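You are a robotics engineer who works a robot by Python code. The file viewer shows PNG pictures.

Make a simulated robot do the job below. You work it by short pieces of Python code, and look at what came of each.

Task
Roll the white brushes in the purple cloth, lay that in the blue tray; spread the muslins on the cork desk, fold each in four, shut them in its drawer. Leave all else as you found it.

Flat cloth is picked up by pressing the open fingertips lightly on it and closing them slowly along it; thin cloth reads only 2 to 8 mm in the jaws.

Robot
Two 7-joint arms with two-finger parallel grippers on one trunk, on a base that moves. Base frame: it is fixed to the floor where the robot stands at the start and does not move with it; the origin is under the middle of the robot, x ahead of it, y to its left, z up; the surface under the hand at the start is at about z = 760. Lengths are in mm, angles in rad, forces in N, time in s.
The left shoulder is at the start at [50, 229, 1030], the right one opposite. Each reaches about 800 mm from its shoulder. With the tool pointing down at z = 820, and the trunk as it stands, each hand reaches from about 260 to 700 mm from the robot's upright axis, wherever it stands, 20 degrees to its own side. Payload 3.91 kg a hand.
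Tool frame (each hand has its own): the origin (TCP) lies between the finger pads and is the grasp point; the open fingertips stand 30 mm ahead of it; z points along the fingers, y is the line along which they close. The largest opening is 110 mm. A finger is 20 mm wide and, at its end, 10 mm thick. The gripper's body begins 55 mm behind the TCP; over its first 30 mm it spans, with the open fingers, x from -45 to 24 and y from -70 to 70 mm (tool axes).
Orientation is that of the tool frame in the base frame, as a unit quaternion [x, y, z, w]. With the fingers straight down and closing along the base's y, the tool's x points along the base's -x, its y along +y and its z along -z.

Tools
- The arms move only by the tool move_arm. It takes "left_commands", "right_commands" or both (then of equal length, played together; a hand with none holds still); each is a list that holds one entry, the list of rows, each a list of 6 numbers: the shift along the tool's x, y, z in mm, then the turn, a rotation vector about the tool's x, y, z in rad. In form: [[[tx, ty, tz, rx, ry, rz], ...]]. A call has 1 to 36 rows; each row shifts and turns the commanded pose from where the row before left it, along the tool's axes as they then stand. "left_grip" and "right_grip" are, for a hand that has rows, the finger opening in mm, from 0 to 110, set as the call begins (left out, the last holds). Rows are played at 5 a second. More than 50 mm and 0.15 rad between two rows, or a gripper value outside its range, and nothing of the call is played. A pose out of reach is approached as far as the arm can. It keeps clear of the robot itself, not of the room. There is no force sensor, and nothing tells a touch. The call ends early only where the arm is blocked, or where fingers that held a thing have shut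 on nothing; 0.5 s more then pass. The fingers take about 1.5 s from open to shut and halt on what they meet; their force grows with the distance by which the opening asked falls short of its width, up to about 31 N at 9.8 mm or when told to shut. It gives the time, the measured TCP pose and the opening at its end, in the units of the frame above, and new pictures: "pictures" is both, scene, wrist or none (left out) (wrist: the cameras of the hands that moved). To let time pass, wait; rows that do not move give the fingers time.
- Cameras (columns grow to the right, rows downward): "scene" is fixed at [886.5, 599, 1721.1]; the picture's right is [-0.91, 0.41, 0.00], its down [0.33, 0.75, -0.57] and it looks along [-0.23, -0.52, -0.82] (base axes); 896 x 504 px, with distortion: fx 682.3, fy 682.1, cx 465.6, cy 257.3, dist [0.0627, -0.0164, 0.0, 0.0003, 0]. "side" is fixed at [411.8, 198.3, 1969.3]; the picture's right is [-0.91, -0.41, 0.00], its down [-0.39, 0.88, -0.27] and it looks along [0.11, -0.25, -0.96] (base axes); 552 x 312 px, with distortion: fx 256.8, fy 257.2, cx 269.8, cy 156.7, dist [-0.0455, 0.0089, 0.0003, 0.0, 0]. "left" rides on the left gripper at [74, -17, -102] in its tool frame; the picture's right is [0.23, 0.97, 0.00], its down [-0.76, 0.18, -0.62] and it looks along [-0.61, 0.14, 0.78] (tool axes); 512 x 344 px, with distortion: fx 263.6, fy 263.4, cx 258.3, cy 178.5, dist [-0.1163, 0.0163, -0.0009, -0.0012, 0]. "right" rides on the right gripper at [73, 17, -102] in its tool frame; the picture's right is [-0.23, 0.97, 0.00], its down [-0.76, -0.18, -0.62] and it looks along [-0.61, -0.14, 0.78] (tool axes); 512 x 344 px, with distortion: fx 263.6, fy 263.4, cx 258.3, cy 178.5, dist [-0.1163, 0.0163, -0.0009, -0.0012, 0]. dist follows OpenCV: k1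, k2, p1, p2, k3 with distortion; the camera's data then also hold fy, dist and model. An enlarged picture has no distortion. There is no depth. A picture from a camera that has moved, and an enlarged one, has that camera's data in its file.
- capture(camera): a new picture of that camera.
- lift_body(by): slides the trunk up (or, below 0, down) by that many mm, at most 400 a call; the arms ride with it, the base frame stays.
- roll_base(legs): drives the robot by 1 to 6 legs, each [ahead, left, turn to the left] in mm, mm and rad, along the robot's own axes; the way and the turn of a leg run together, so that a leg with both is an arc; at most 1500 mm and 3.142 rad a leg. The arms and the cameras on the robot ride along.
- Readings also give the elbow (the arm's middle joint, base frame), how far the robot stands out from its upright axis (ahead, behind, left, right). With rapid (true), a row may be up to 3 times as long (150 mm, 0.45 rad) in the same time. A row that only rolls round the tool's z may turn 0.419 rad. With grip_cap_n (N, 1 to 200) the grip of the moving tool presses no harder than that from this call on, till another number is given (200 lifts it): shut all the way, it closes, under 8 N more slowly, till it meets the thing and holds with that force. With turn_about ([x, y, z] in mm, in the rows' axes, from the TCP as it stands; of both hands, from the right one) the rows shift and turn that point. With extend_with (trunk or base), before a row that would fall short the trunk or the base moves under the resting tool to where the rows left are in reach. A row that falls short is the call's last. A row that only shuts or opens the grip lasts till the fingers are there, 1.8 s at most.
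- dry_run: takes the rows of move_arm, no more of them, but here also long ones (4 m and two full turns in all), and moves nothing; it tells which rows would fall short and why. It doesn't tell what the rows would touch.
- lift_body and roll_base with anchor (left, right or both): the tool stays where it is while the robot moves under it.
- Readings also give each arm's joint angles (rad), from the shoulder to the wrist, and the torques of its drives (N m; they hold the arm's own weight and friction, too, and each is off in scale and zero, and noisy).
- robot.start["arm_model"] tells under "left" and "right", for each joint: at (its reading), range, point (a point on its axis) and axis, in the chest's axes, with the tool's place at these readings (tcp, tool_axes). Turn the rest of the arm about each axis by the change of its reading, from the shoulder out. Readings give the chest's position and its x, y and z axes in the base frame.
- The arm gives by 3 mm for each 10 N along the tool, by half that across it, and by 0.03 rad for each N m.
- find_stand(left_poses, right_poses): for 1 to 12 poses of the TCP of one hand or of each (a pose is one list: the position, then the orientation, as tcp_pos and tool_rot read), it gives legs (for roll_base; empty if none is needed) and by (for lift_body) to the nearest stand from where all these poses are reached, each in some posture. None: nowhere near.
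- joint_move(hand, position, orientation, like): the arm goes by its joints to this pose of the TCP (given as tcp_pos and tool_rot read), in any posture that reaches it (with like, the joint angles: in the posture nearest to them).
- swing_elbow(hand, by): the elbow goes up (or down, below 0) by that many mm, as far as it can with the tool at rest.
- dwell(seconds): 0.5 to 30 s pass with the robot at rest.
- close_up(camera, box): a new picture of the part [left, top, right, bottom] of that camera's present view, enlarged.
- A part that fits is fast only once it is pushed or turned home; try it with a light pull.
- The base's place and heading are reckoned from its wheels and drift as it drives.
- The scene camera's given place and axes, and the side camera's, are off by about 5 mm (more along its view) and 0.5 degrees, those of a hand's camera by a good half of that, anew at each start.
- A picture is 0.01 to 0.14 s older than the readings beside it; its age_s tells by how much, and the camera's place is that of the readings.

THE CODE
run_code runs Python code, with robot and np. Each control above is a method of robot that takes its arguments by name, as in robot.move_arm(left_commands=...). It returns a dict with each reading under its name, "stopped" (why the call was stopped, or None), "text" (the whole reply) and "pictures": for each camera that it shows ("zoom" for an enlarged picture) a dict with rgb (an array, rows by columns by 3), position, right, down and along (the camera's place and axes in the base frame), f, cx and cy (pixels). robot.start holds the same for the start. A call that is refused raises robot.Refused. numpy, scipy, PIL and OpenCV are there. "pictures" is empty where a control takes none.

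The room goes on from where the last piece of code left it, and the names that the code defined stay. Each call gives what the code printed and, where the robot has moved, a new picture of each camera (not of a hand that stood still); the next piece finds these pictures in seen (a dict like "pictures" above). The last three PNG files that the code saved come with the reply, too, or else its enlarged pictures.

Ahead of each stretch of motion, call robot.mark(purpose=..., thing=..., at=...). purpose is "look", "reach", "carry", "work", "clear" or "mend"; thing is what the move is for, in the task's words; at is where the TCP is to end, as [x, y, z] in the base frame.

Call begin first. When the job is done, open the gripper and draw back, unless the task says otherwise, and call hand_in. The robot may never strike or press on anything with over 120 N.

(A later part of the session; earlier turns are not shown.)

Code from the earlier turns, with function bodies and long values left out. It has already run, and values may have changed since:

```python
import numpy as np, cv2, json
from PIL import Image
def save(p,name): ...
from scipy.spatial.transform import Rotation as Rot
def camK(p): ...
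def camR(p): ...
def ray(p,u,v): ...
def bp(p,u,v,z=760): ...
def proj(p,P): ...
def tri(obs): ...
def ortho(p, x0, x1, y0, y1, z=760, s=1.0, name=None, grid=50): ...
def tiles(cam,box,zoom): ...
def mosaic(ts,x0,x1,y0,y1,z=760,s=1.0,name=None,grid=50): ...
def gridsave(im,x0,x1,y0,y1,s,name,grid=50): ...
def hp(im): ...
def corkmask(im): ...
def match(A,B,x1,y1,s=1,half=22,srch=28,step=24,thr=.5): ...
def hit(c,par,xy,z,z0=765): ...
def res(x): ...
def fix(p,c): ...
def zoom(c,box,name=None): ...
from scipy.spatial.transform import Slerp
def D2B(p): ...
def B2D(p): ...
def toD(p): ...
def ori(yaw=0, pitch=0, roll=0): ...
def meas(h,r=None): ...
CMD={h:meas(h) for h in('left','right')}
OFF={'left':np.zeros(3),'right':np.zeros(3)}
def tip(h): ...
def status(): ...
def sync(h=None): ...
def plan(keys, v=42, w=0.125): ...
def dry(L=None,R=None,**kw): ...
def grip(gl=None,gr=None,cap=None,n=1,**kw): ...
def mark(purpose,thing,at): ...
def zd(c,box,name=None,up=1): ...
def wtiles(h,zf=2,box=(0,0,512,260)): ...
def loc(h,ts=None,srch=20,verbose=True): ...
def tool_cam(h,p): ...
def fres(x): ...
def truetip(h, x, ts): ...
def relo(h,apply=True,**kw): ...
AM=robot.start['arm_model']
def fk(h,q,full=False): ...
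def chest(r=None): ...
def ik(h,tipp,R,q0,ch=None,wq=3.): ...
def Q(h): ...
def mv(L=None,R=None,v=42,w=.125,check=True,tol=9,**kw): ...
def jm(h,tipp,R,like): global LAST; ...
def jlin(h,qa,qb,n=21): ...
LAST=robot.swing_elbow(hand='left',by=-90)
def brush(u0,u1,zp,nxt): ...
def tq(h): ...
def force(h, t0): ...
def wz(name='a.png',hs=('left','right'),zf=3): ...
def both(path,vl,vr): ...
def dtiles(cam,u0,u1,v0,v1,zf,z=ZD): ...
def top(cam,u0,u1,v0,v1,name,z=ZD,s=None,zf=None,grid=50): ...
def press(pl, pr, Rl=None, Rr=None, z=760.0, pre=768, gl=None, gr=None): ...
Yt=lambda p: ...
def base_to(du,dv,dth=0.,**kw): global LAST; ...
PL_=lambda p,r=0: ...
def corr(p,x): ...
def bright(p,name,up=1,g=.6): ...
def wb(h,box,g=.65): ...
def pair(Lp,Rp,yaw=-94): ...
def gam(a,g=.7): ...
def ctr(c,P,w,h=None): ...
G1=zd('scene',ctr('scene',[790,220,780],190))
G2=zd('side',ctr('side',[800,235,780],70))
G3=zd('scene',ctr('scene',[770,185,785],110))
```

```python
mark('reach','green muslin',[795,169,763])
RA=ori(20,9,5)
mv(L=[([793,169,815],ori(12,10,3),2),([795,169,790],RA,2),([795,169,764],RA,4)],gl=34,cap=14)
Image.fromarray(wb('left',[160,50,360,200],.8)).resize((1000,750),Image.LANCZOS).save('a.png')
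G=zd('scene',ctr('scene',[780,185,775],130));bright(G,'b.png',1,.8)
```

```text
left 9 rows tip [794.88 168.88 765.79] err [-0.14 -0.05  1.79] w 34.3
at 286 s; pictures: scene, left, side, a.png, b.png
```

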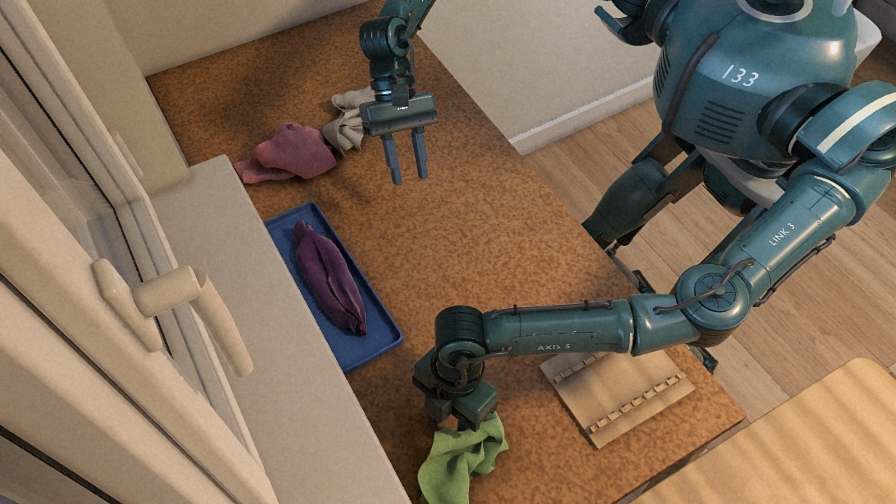

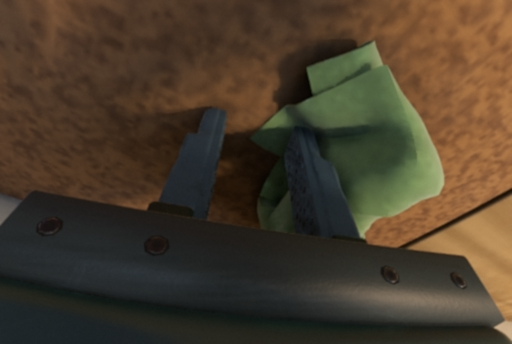

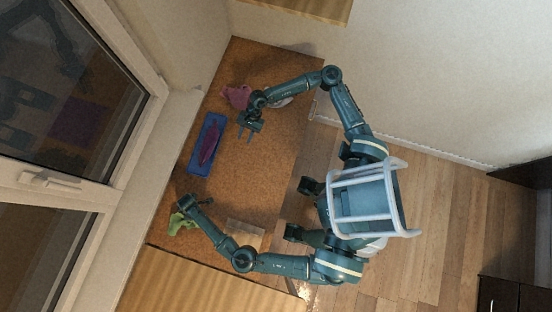

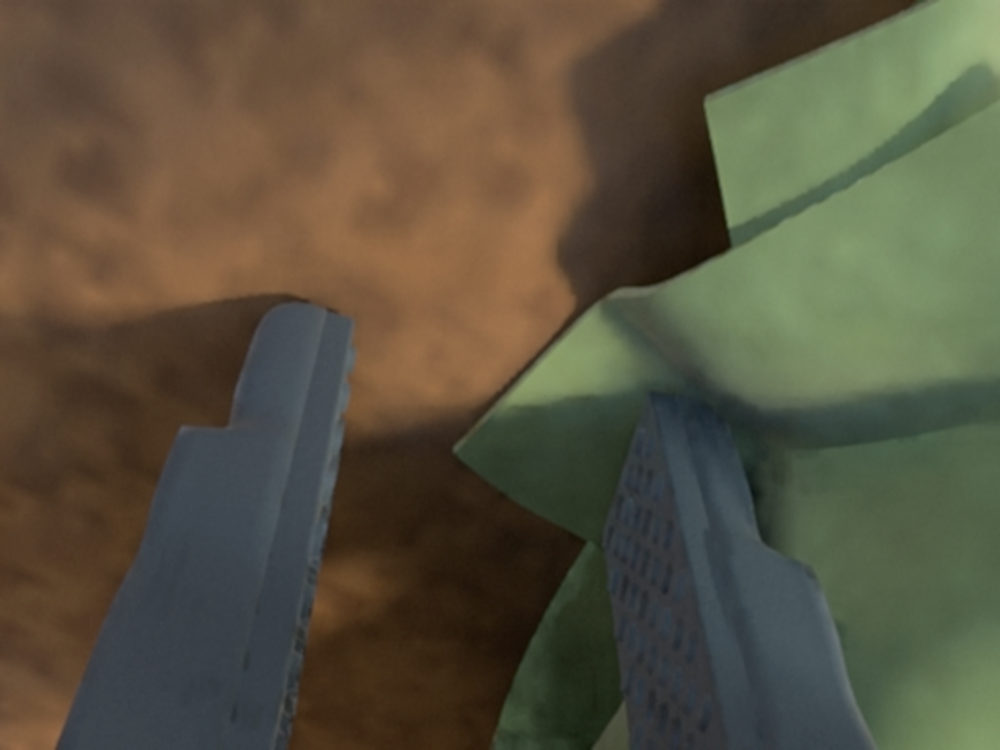

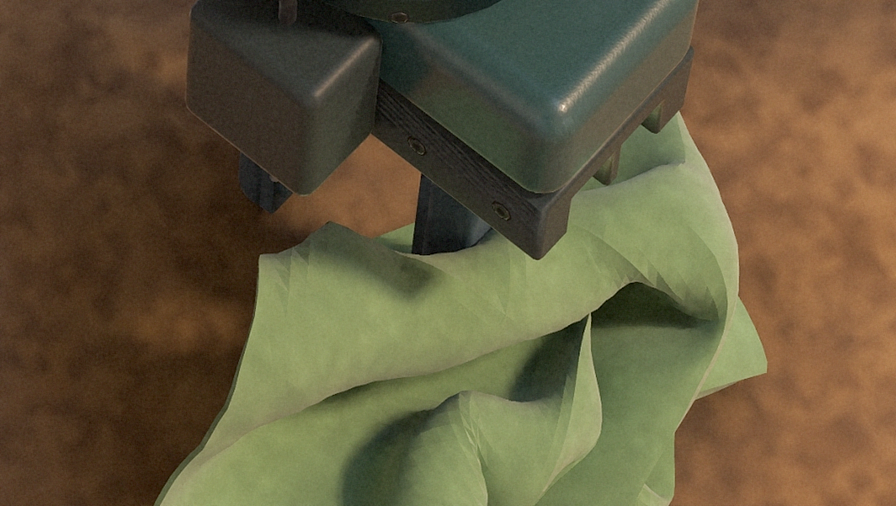

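```python
def cmdtip(h):
    p,R=CMD[h];return p+OFF[h]+R.apply([0,0,30])
def pinch(side,Rend=None,cap=14,speed=21.,dz=0.,extra=1):
    # close while the finger on the tool's side[h]*y keeps its place
    Rend=Rend or {};K={};n=int(np.ceil(max(LAST[h+'_gripper_width'] for h in side)/speed/.2))
    for h,s in side.items():
        w0=LAST[h+'_gripper_width'];R=CMD[h][1];E=cmdtip(h)+s*w0/2*R.apply([0,1,0])+[0,0,dz]
        sl=Slerp([0,1],Rot.concatenate([R,Rend.get(h,R)]));ks=[]
        for i in range(1,n+1+extra):
            Ri=sl(min(1,i/3));w=max(2,w0-speed*.2*i)
            ks.append((E-s*w/2*Ri.apply([0,1,0]),Ri,1))
        K[h]=ks
    mv(L=K.get('left'),R=K.get('right'),gl=0 if 'left' in K else None,gr=0 if 'right' in K else None,cap=cap)
pinch({'left':1},{'left':ori(20,9,11)})
Image.fromarray(wb('left',[160,50,360,200],.8)).resize((1000,750),Image.LANCZOS).save('a.png')
```

```text
left 10 rows tip [789.77 184.1  764.64] err [ 0.15 -0.12  0.26] w 0.0
at 288 s; pictures: scene, left, side, a.png
```

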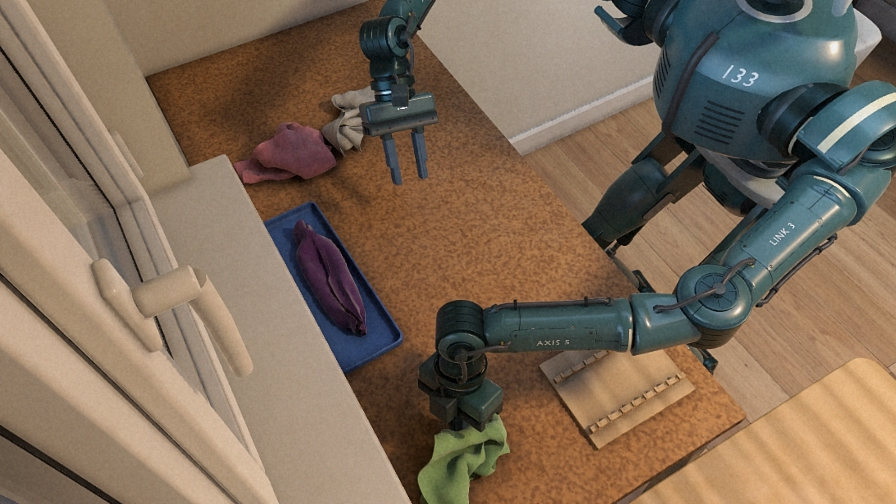

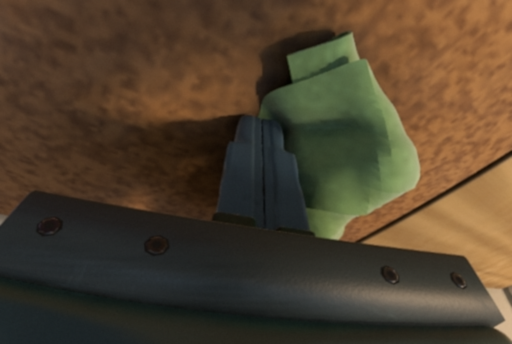

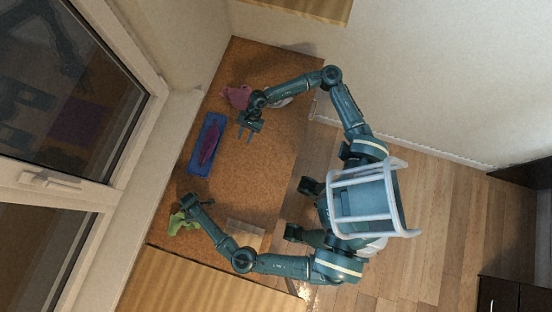

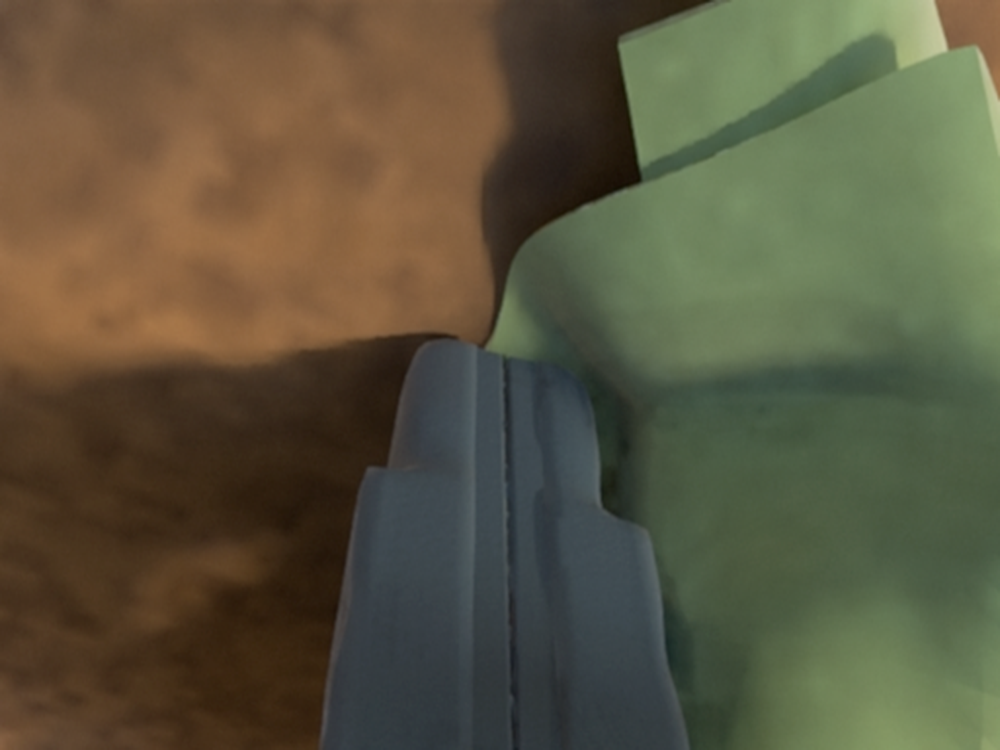

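```python
mark('mend','green muslin',[792,178,780])
mv(L=[([790,183,774],ori(20,9,7),1),([792,178,783],ori(20,9,4),2)],gl=32)
Image.fromarray(wb('left',[160,50,360,200],.8)).resize((1000,750),Image.LANCZOS).save('a.png')
G=zd('scene',ctr('scene',[780,185,775],130));bright(G,'b.png',1,.8)
xl,tl=relo('left')
mosaic([corr(p,xl) for p in tl],720,850,130,250,z=765,s=6,name='c.png',grid=10);
```

```text
left 3 rows tip [792.07 178.23 782.94] err [ 0.06  0.31 -0.05] w 32.0
left n 160 cam shift [ 6.69 10.05 -1.36] rot mrad [11.64 10.22 17.  ] med 0.12 tip shift [ 4.61 12.84 -1.61]
left true tip [791.22 179.39 782.91] off [0.05 8.55 1.67] was [0.9  7.39 1.71] rot [13.2  11.14 14.97]
at 290 s; pictures: scene, left, side, a.png, b.png, c.png
```

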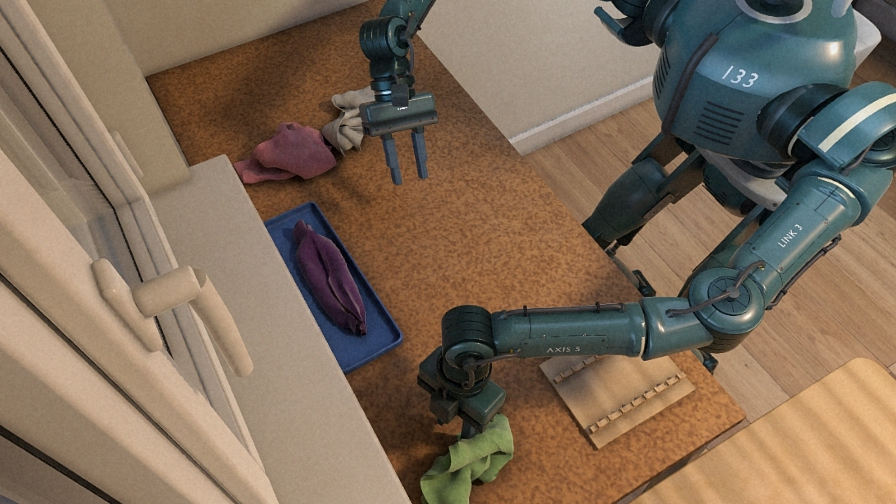

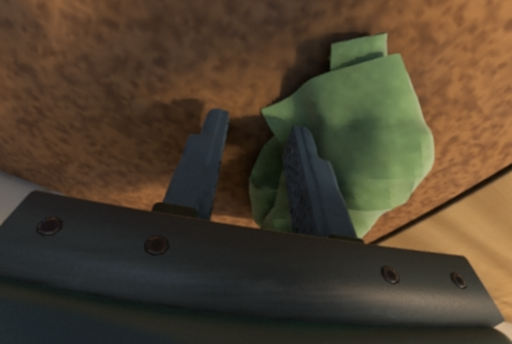

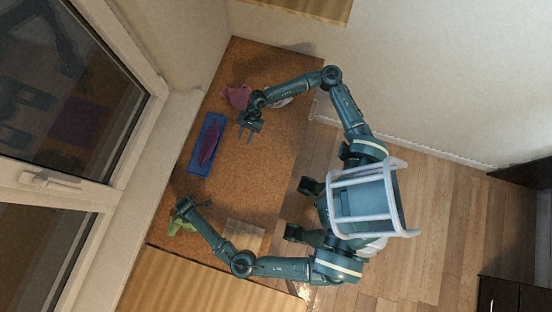

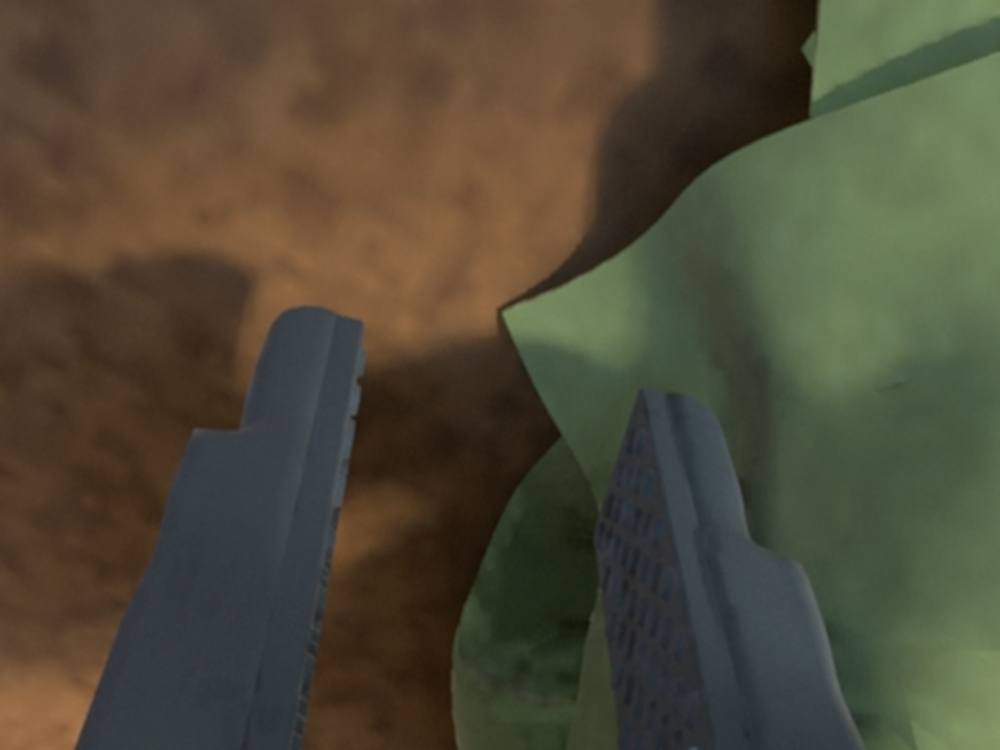

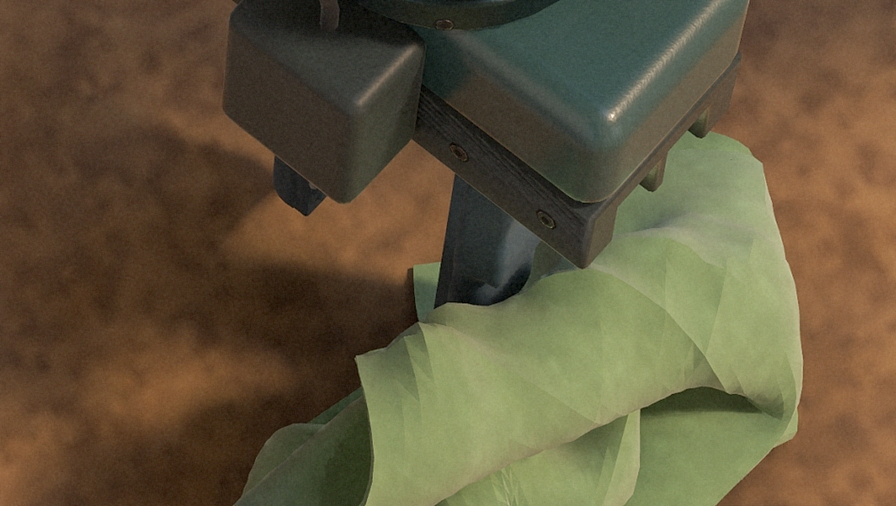

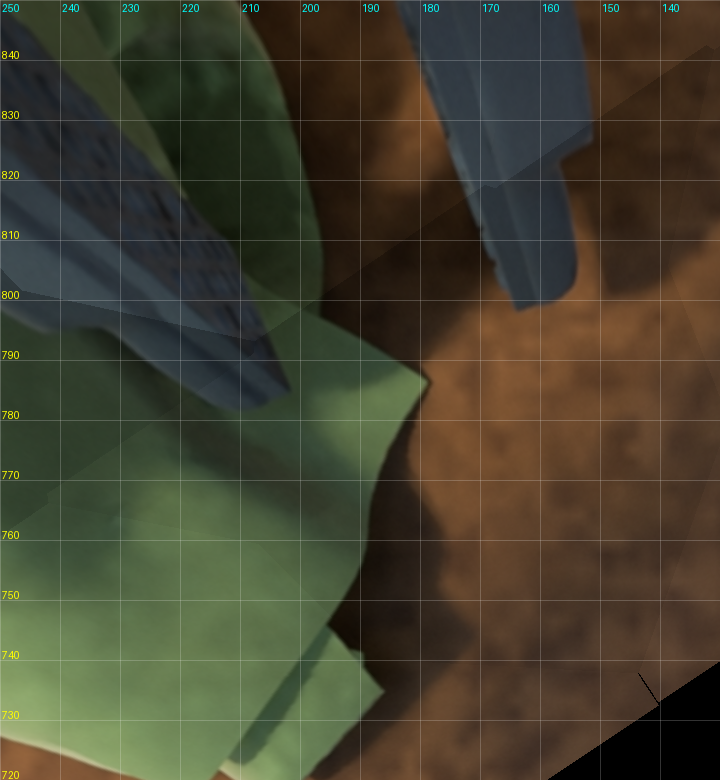

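```python
mark('mend','green muslin',[783.5,186,762])
RA=ori(18,4.5,2)
mv(L=[([783.5,186,772],RA,2),([783.5,186,760.5],RA,3)])
Image.fromarray(wb('left',[160,50,360,200],.8)).resize((1000,750),Image.LANCZOS).save('a.png')
```

```text
left 5 rows tip [783.74 185.81 765.1 ] err [ 0.06 -0.31  4.58] w 32.0
at 291 s; pictures: scene, left, side, a.png
```

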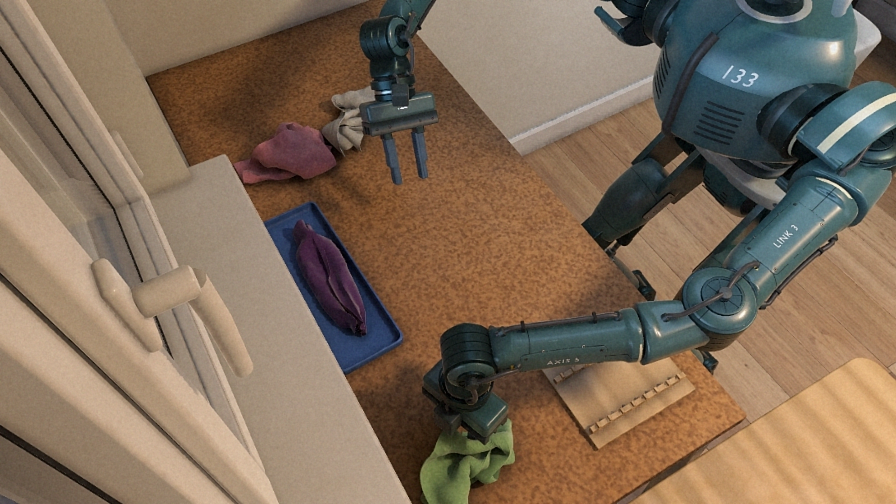

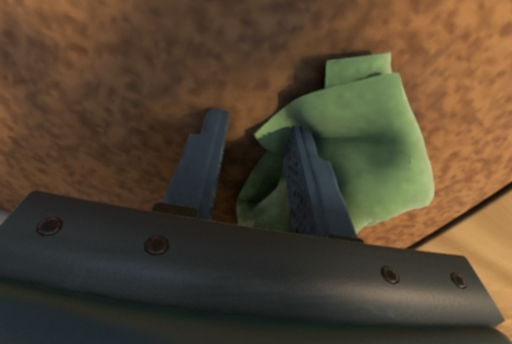

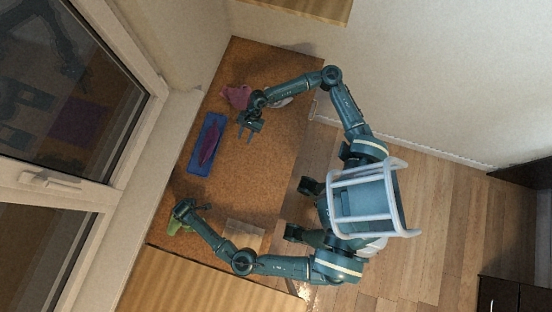

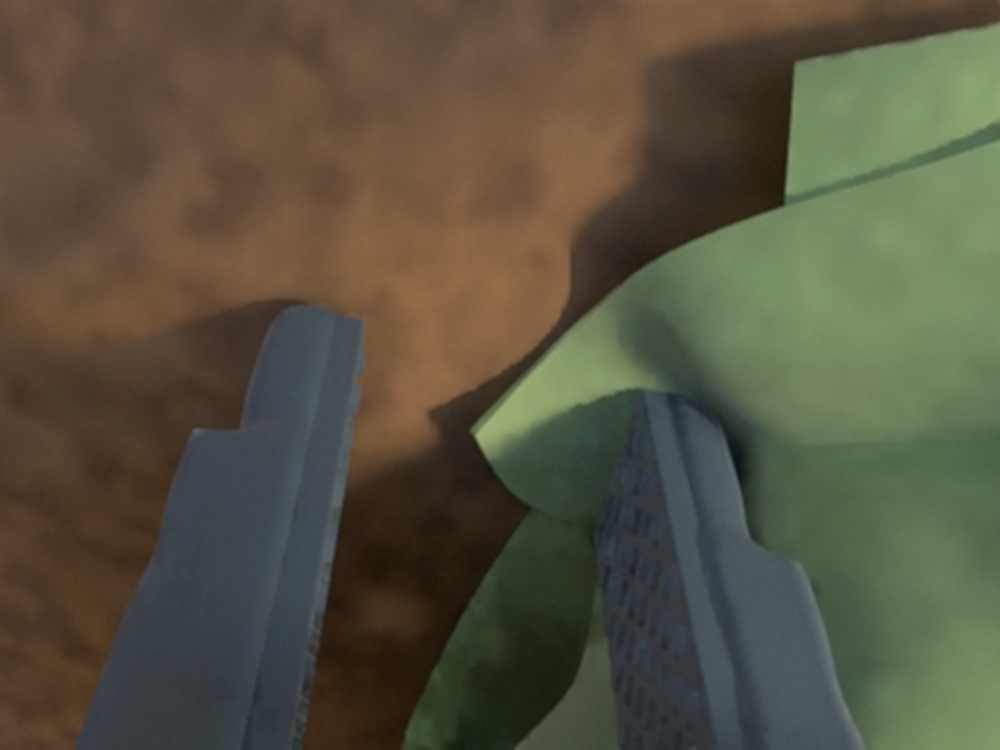

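```python
pinch({'left':1},dz=1.0)
Image.fromarray(wb('left',[160,50,360,200],.8)).resize((1000,750),Image.LANCZOS).save('a.png')
```

```text
left 9 rows tip [779.48 199.96 764.28] err [ 0.58 -0.22  2.64] w 1.7
at 293 s; pictures: scene, left, side, a.png
```

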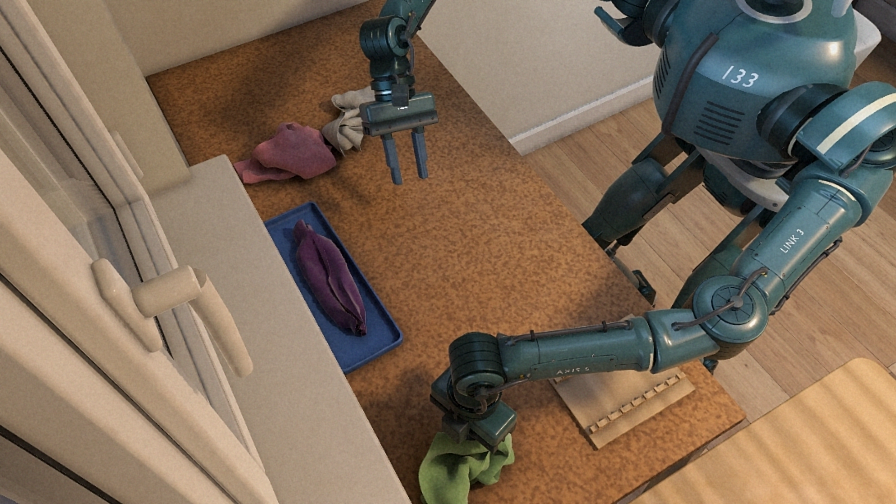

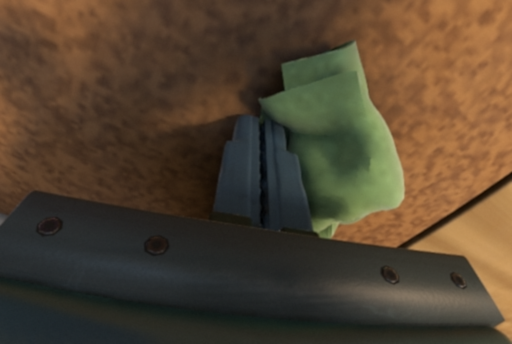

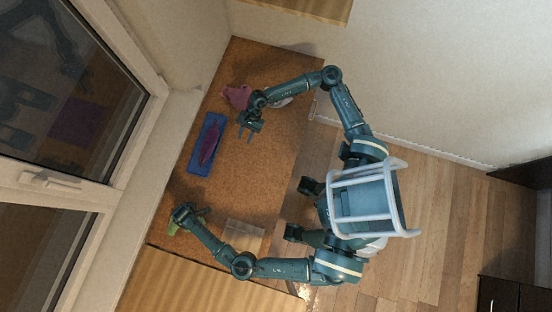

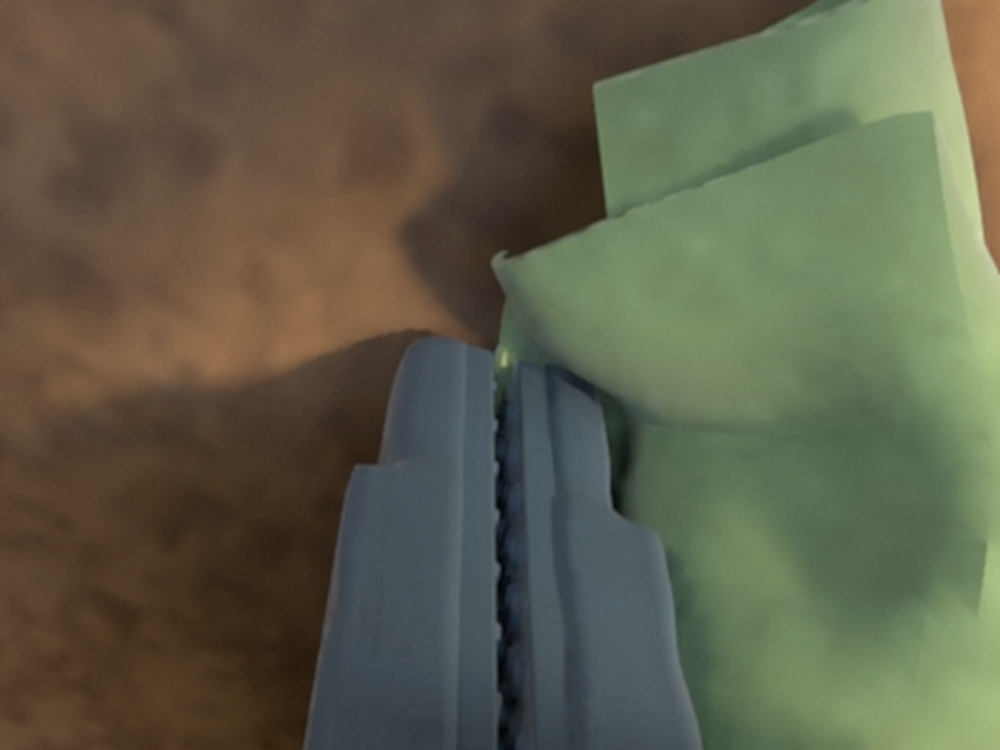

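```python
KL=[([776,197,790],ori(18,6,2),2),([750,175,940],ori(10,16,0),4),([700,115,1080],ori(0,28,0),4),([635,60,1170],ori(-10,35,0),4)]
KR=[([658,-186,880],ori(-90,10,38),2),([640,-170,900],ori(-90,10,55),4),([622,-150,925],ori(-90,8,72),4),([610,-135,940],ori(-90,5,84),4)]
dry(KL,KR)
mark('carry','green muslin',[635,60,1170])
mv(L=KL,R=KR,cap=14)
print(status())
G=zd('scene',ctr('scene',[635,60,980],420));bright(G,'a.png',1,.8)
Image.fromarray(np.hstack([wb('left',[60,0,452,264],.8),wb('right',[60,0,452,264],.8)])).save('b.png')
```

```text
14 rows: every row is in reach
left 14 rows tip [ 634.9    60.6  1169.58] err [-0.08  0.66 -0.41] w 1.7
right 14 rows tip [ 610.9  -135.6   940.33] err [ 0.98 -0.61  0.29] w 34.0
left tip [ 634.9    60.6  1169.58] meas-cmd [-0.08  0.66 -0.41] rot err mrad [ 1.61  1.05 -5.54] w 1.7 elb [ 418.  302. 1207.]
   q [2.21, 0.39, -1.38, 1.45, 1.57, -1.78, 0.9] tq [11.85, -0.43, 5.31, -2.42, -0.53, 0.18, 0.01]
right tip [ 610.9  -135.6   940.33] meas-cmd [ 0.98 -0.61  0.29] rot err mrad [ 1.08 -0.47  2.89] w 34.0 elb [ 337. -511.  978.]
   q [1.26, 1.04, -1.36, 1.68, -0.26, 0.88, -1.55] tq [13.56, 2.78, 10.07, 2.38, 0.82, 0.19, -0.31]
t 295.9 stopped None chest [ 129.67  -20.91 1026.6 ]
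None
at 298 s; pictures: scene, right, left, side, a.png, b.png
```

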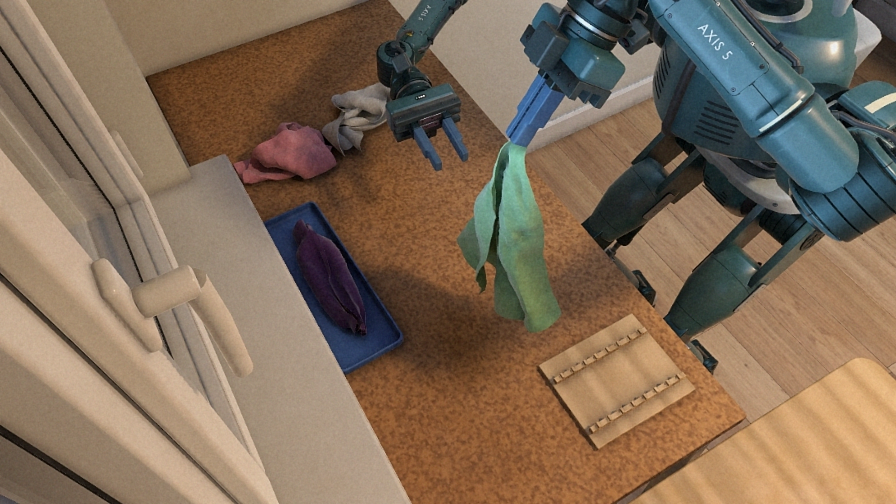

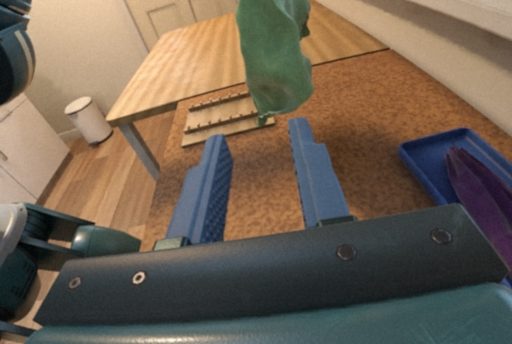

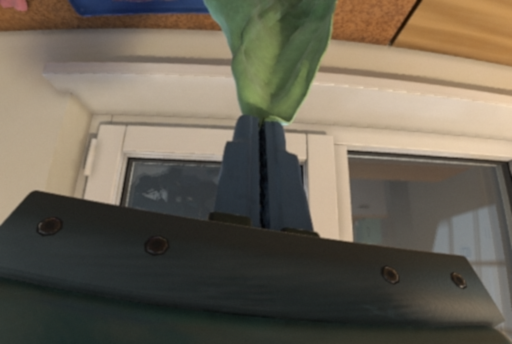

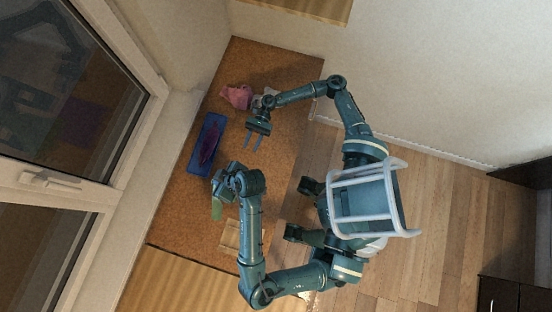

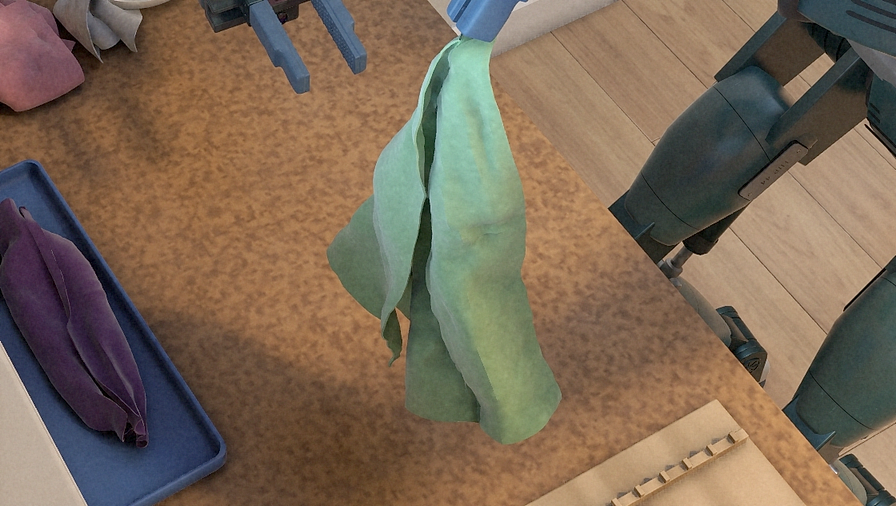

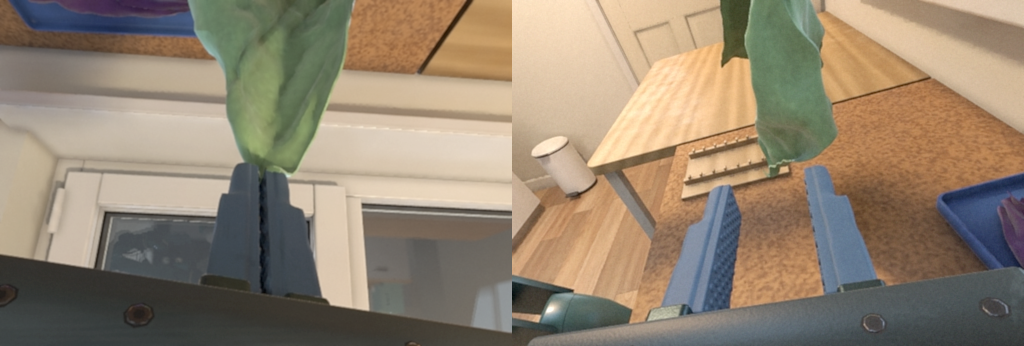

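```python
def wd(h,box,x=None):
    p=toD(robot.close_up(camera=h,box=box)['pictures']['zoom'])
    return corr(p,x) if x is not None else p
xr,tr=relo('right')
G1=zd('scene',ctr('scene',[635,60,950],330));bright(G1,'a.png',1,.8)
G2=zd('side',ctr('side',[635,60,950],92));bright(G2,'b.png',2,.8)
G3=wd('right',[170,0,380,141],xr);bright(G3,'c.png',2,.8)
```

```text
right n 551 cam shift [-1.5   6.64  5.45] rot mrad [ 0.28  2.95 12.71] med 0.11 tip shift [-3.34  6.58  5.51]
right true tip [ 610.13 -133.21  942.57] off [-3.31  5.    3.66] was [-2.55  2.61  1.42] rot [-0.23  2.86 12.87]
at 303 s; pictures: a.png, b.png, c.png
```

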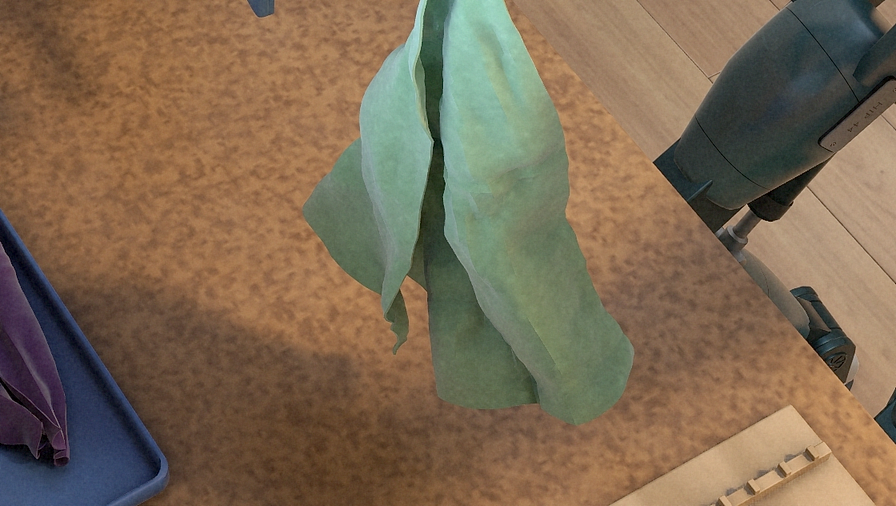

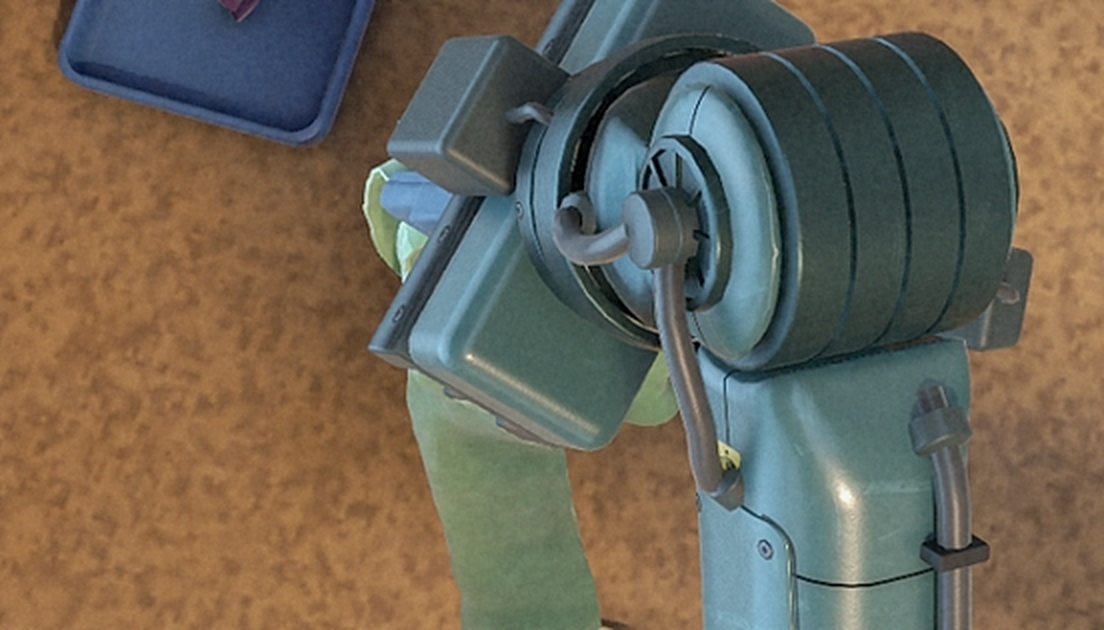

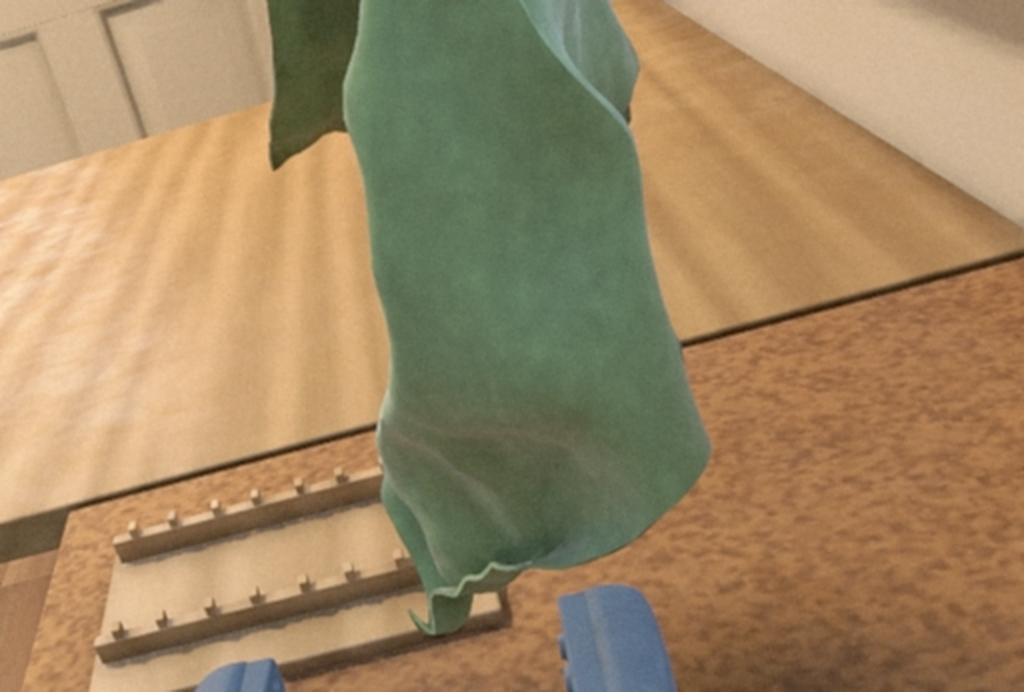

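```python
G1=zd('scene',ctr('scene',[635,70,940],260));bright(G1,'a.png',1,.8)
G3=wd('right',[170,0,380,141],xr);bright(G3,'c.png',2,.8)
G2=zd('side',ctr('side',[625,110,950],92));bright(G2,'b.png',2,.8)
```

```text
at 303 s; pictures: a.png, c.png, b.png
```

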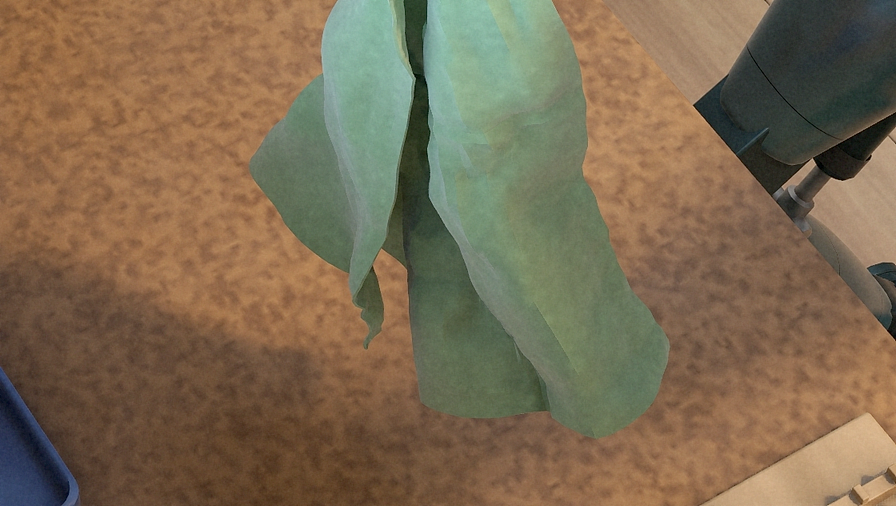

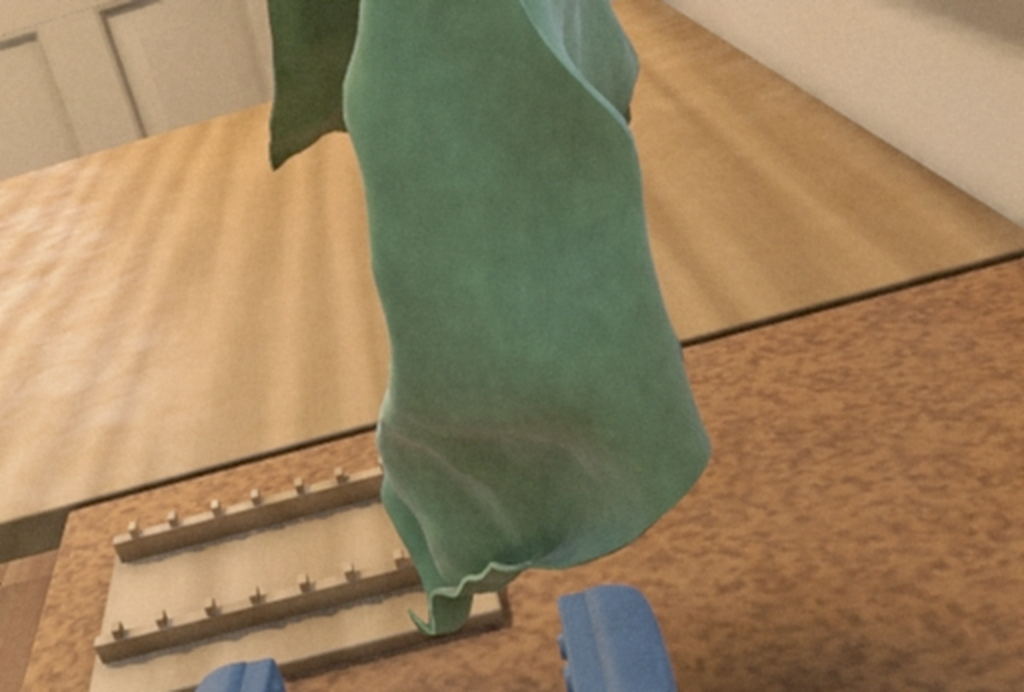

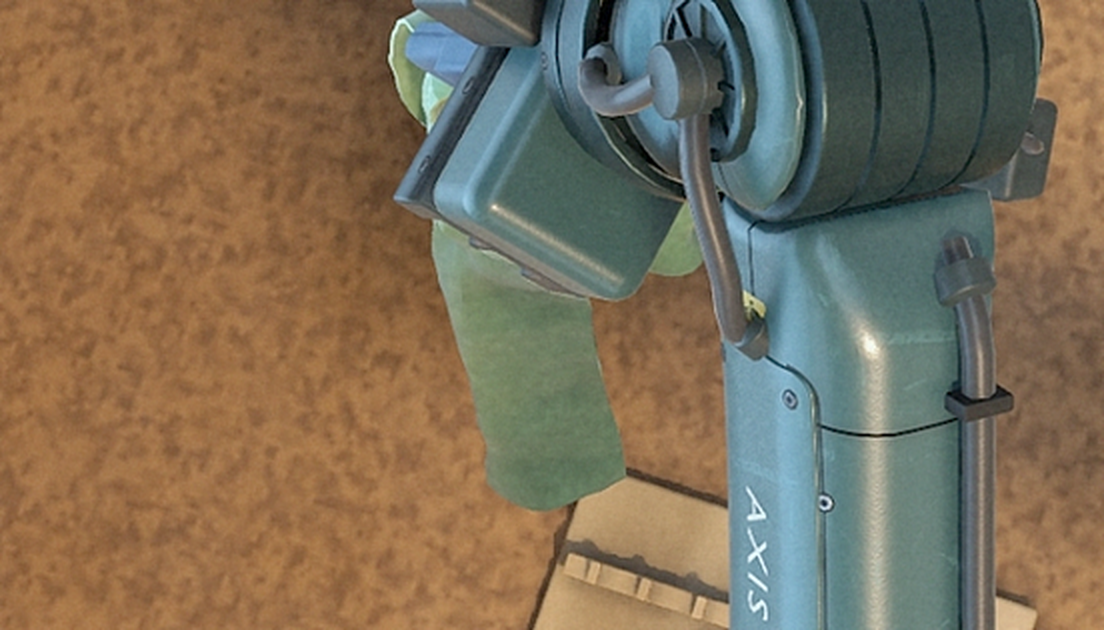

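```python
T=tip('left');print(T)
for nm,o in dict(bottom=[(G1,365,348),(G3,412/2,612/2)],lobeR=[(G1,249,166),(G3,710/2,455/2)],lobeL=[(G1,669,342),(G2,626/2,478/2)],lobeL2=[(G1,669,342),(G3,275/2,168/2)],lobeL3=[(G2,626/2,478/2),(G3,275/2,168/2)],
   kink=[(G1,355,302),(G3,492/2,565/2)],kink2=[(G1,355,302),(G3,630/2,125/2)]).items():
    X,e=tri(o);print(nm,X.round(),e,'dist',np.linalg.norm(X-T).round())
```

```text
[ 634.9    60.6  1169.58]
bottom [625.  38. 840.] [array([ 54.2, -29.4]), array([45.8,  2.1])] dist 330.0
lobeR [672. -28. 910.] [array([-0.5,  0.1]), array([-0.6, -0. ])] dist 277.0
lobeL [586. 151. 946.] [array([1.4, 0.5]), array([-0.1, -0.8])] dist 246.0
lobeL2 [587. 150. 944.] [array([-2.2,  1.7]), array([-1.8, -0.4])] dist 247.0
lobeL3 [587. 151. 943.] [array([-1.2, -0.2]), array([-1.2,  0.6])] dist 248.0
kink [638.  27. 860.] [array([ 28.3, -13.1]), array([24.4,  1.3])] dist 312.0
kink2 [682.  74. 948.] [array([-0.2,  0. ]), array([-0.2, -0. ])] dist 227.0
at 303 s; pictures: none, as the robot has not moved
```

```python
KL=[([630,60,1170],ori(-50,32,-8),6),([622,62,1170],ori(-95,28,-18),8)]
dry(KL)
mark('work','green muslin',[622,62,1170])
mv(L=KL,cap=14)
import time
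time.sleep(2.5)
G1=zd('scene',ctr('scene',[622,50,950],300));bright(G1,'a.png',1,.8)
G3=wd('right',[150,0,400,168],xr);bright(G3,'c.png',2,.8)
G2=zd('side',ctr('side',[625,40,950],92));bright(G2,'b.png',2,.8)
```

```text
14 rows: every row is in reach
left 14 rows tip [ 621.8    62.67 1169.71] err [-0.2   0.77 -0.32] w 1.7
at 311 s; pictures: scene, left, side, a.png, c.png, b.png
```

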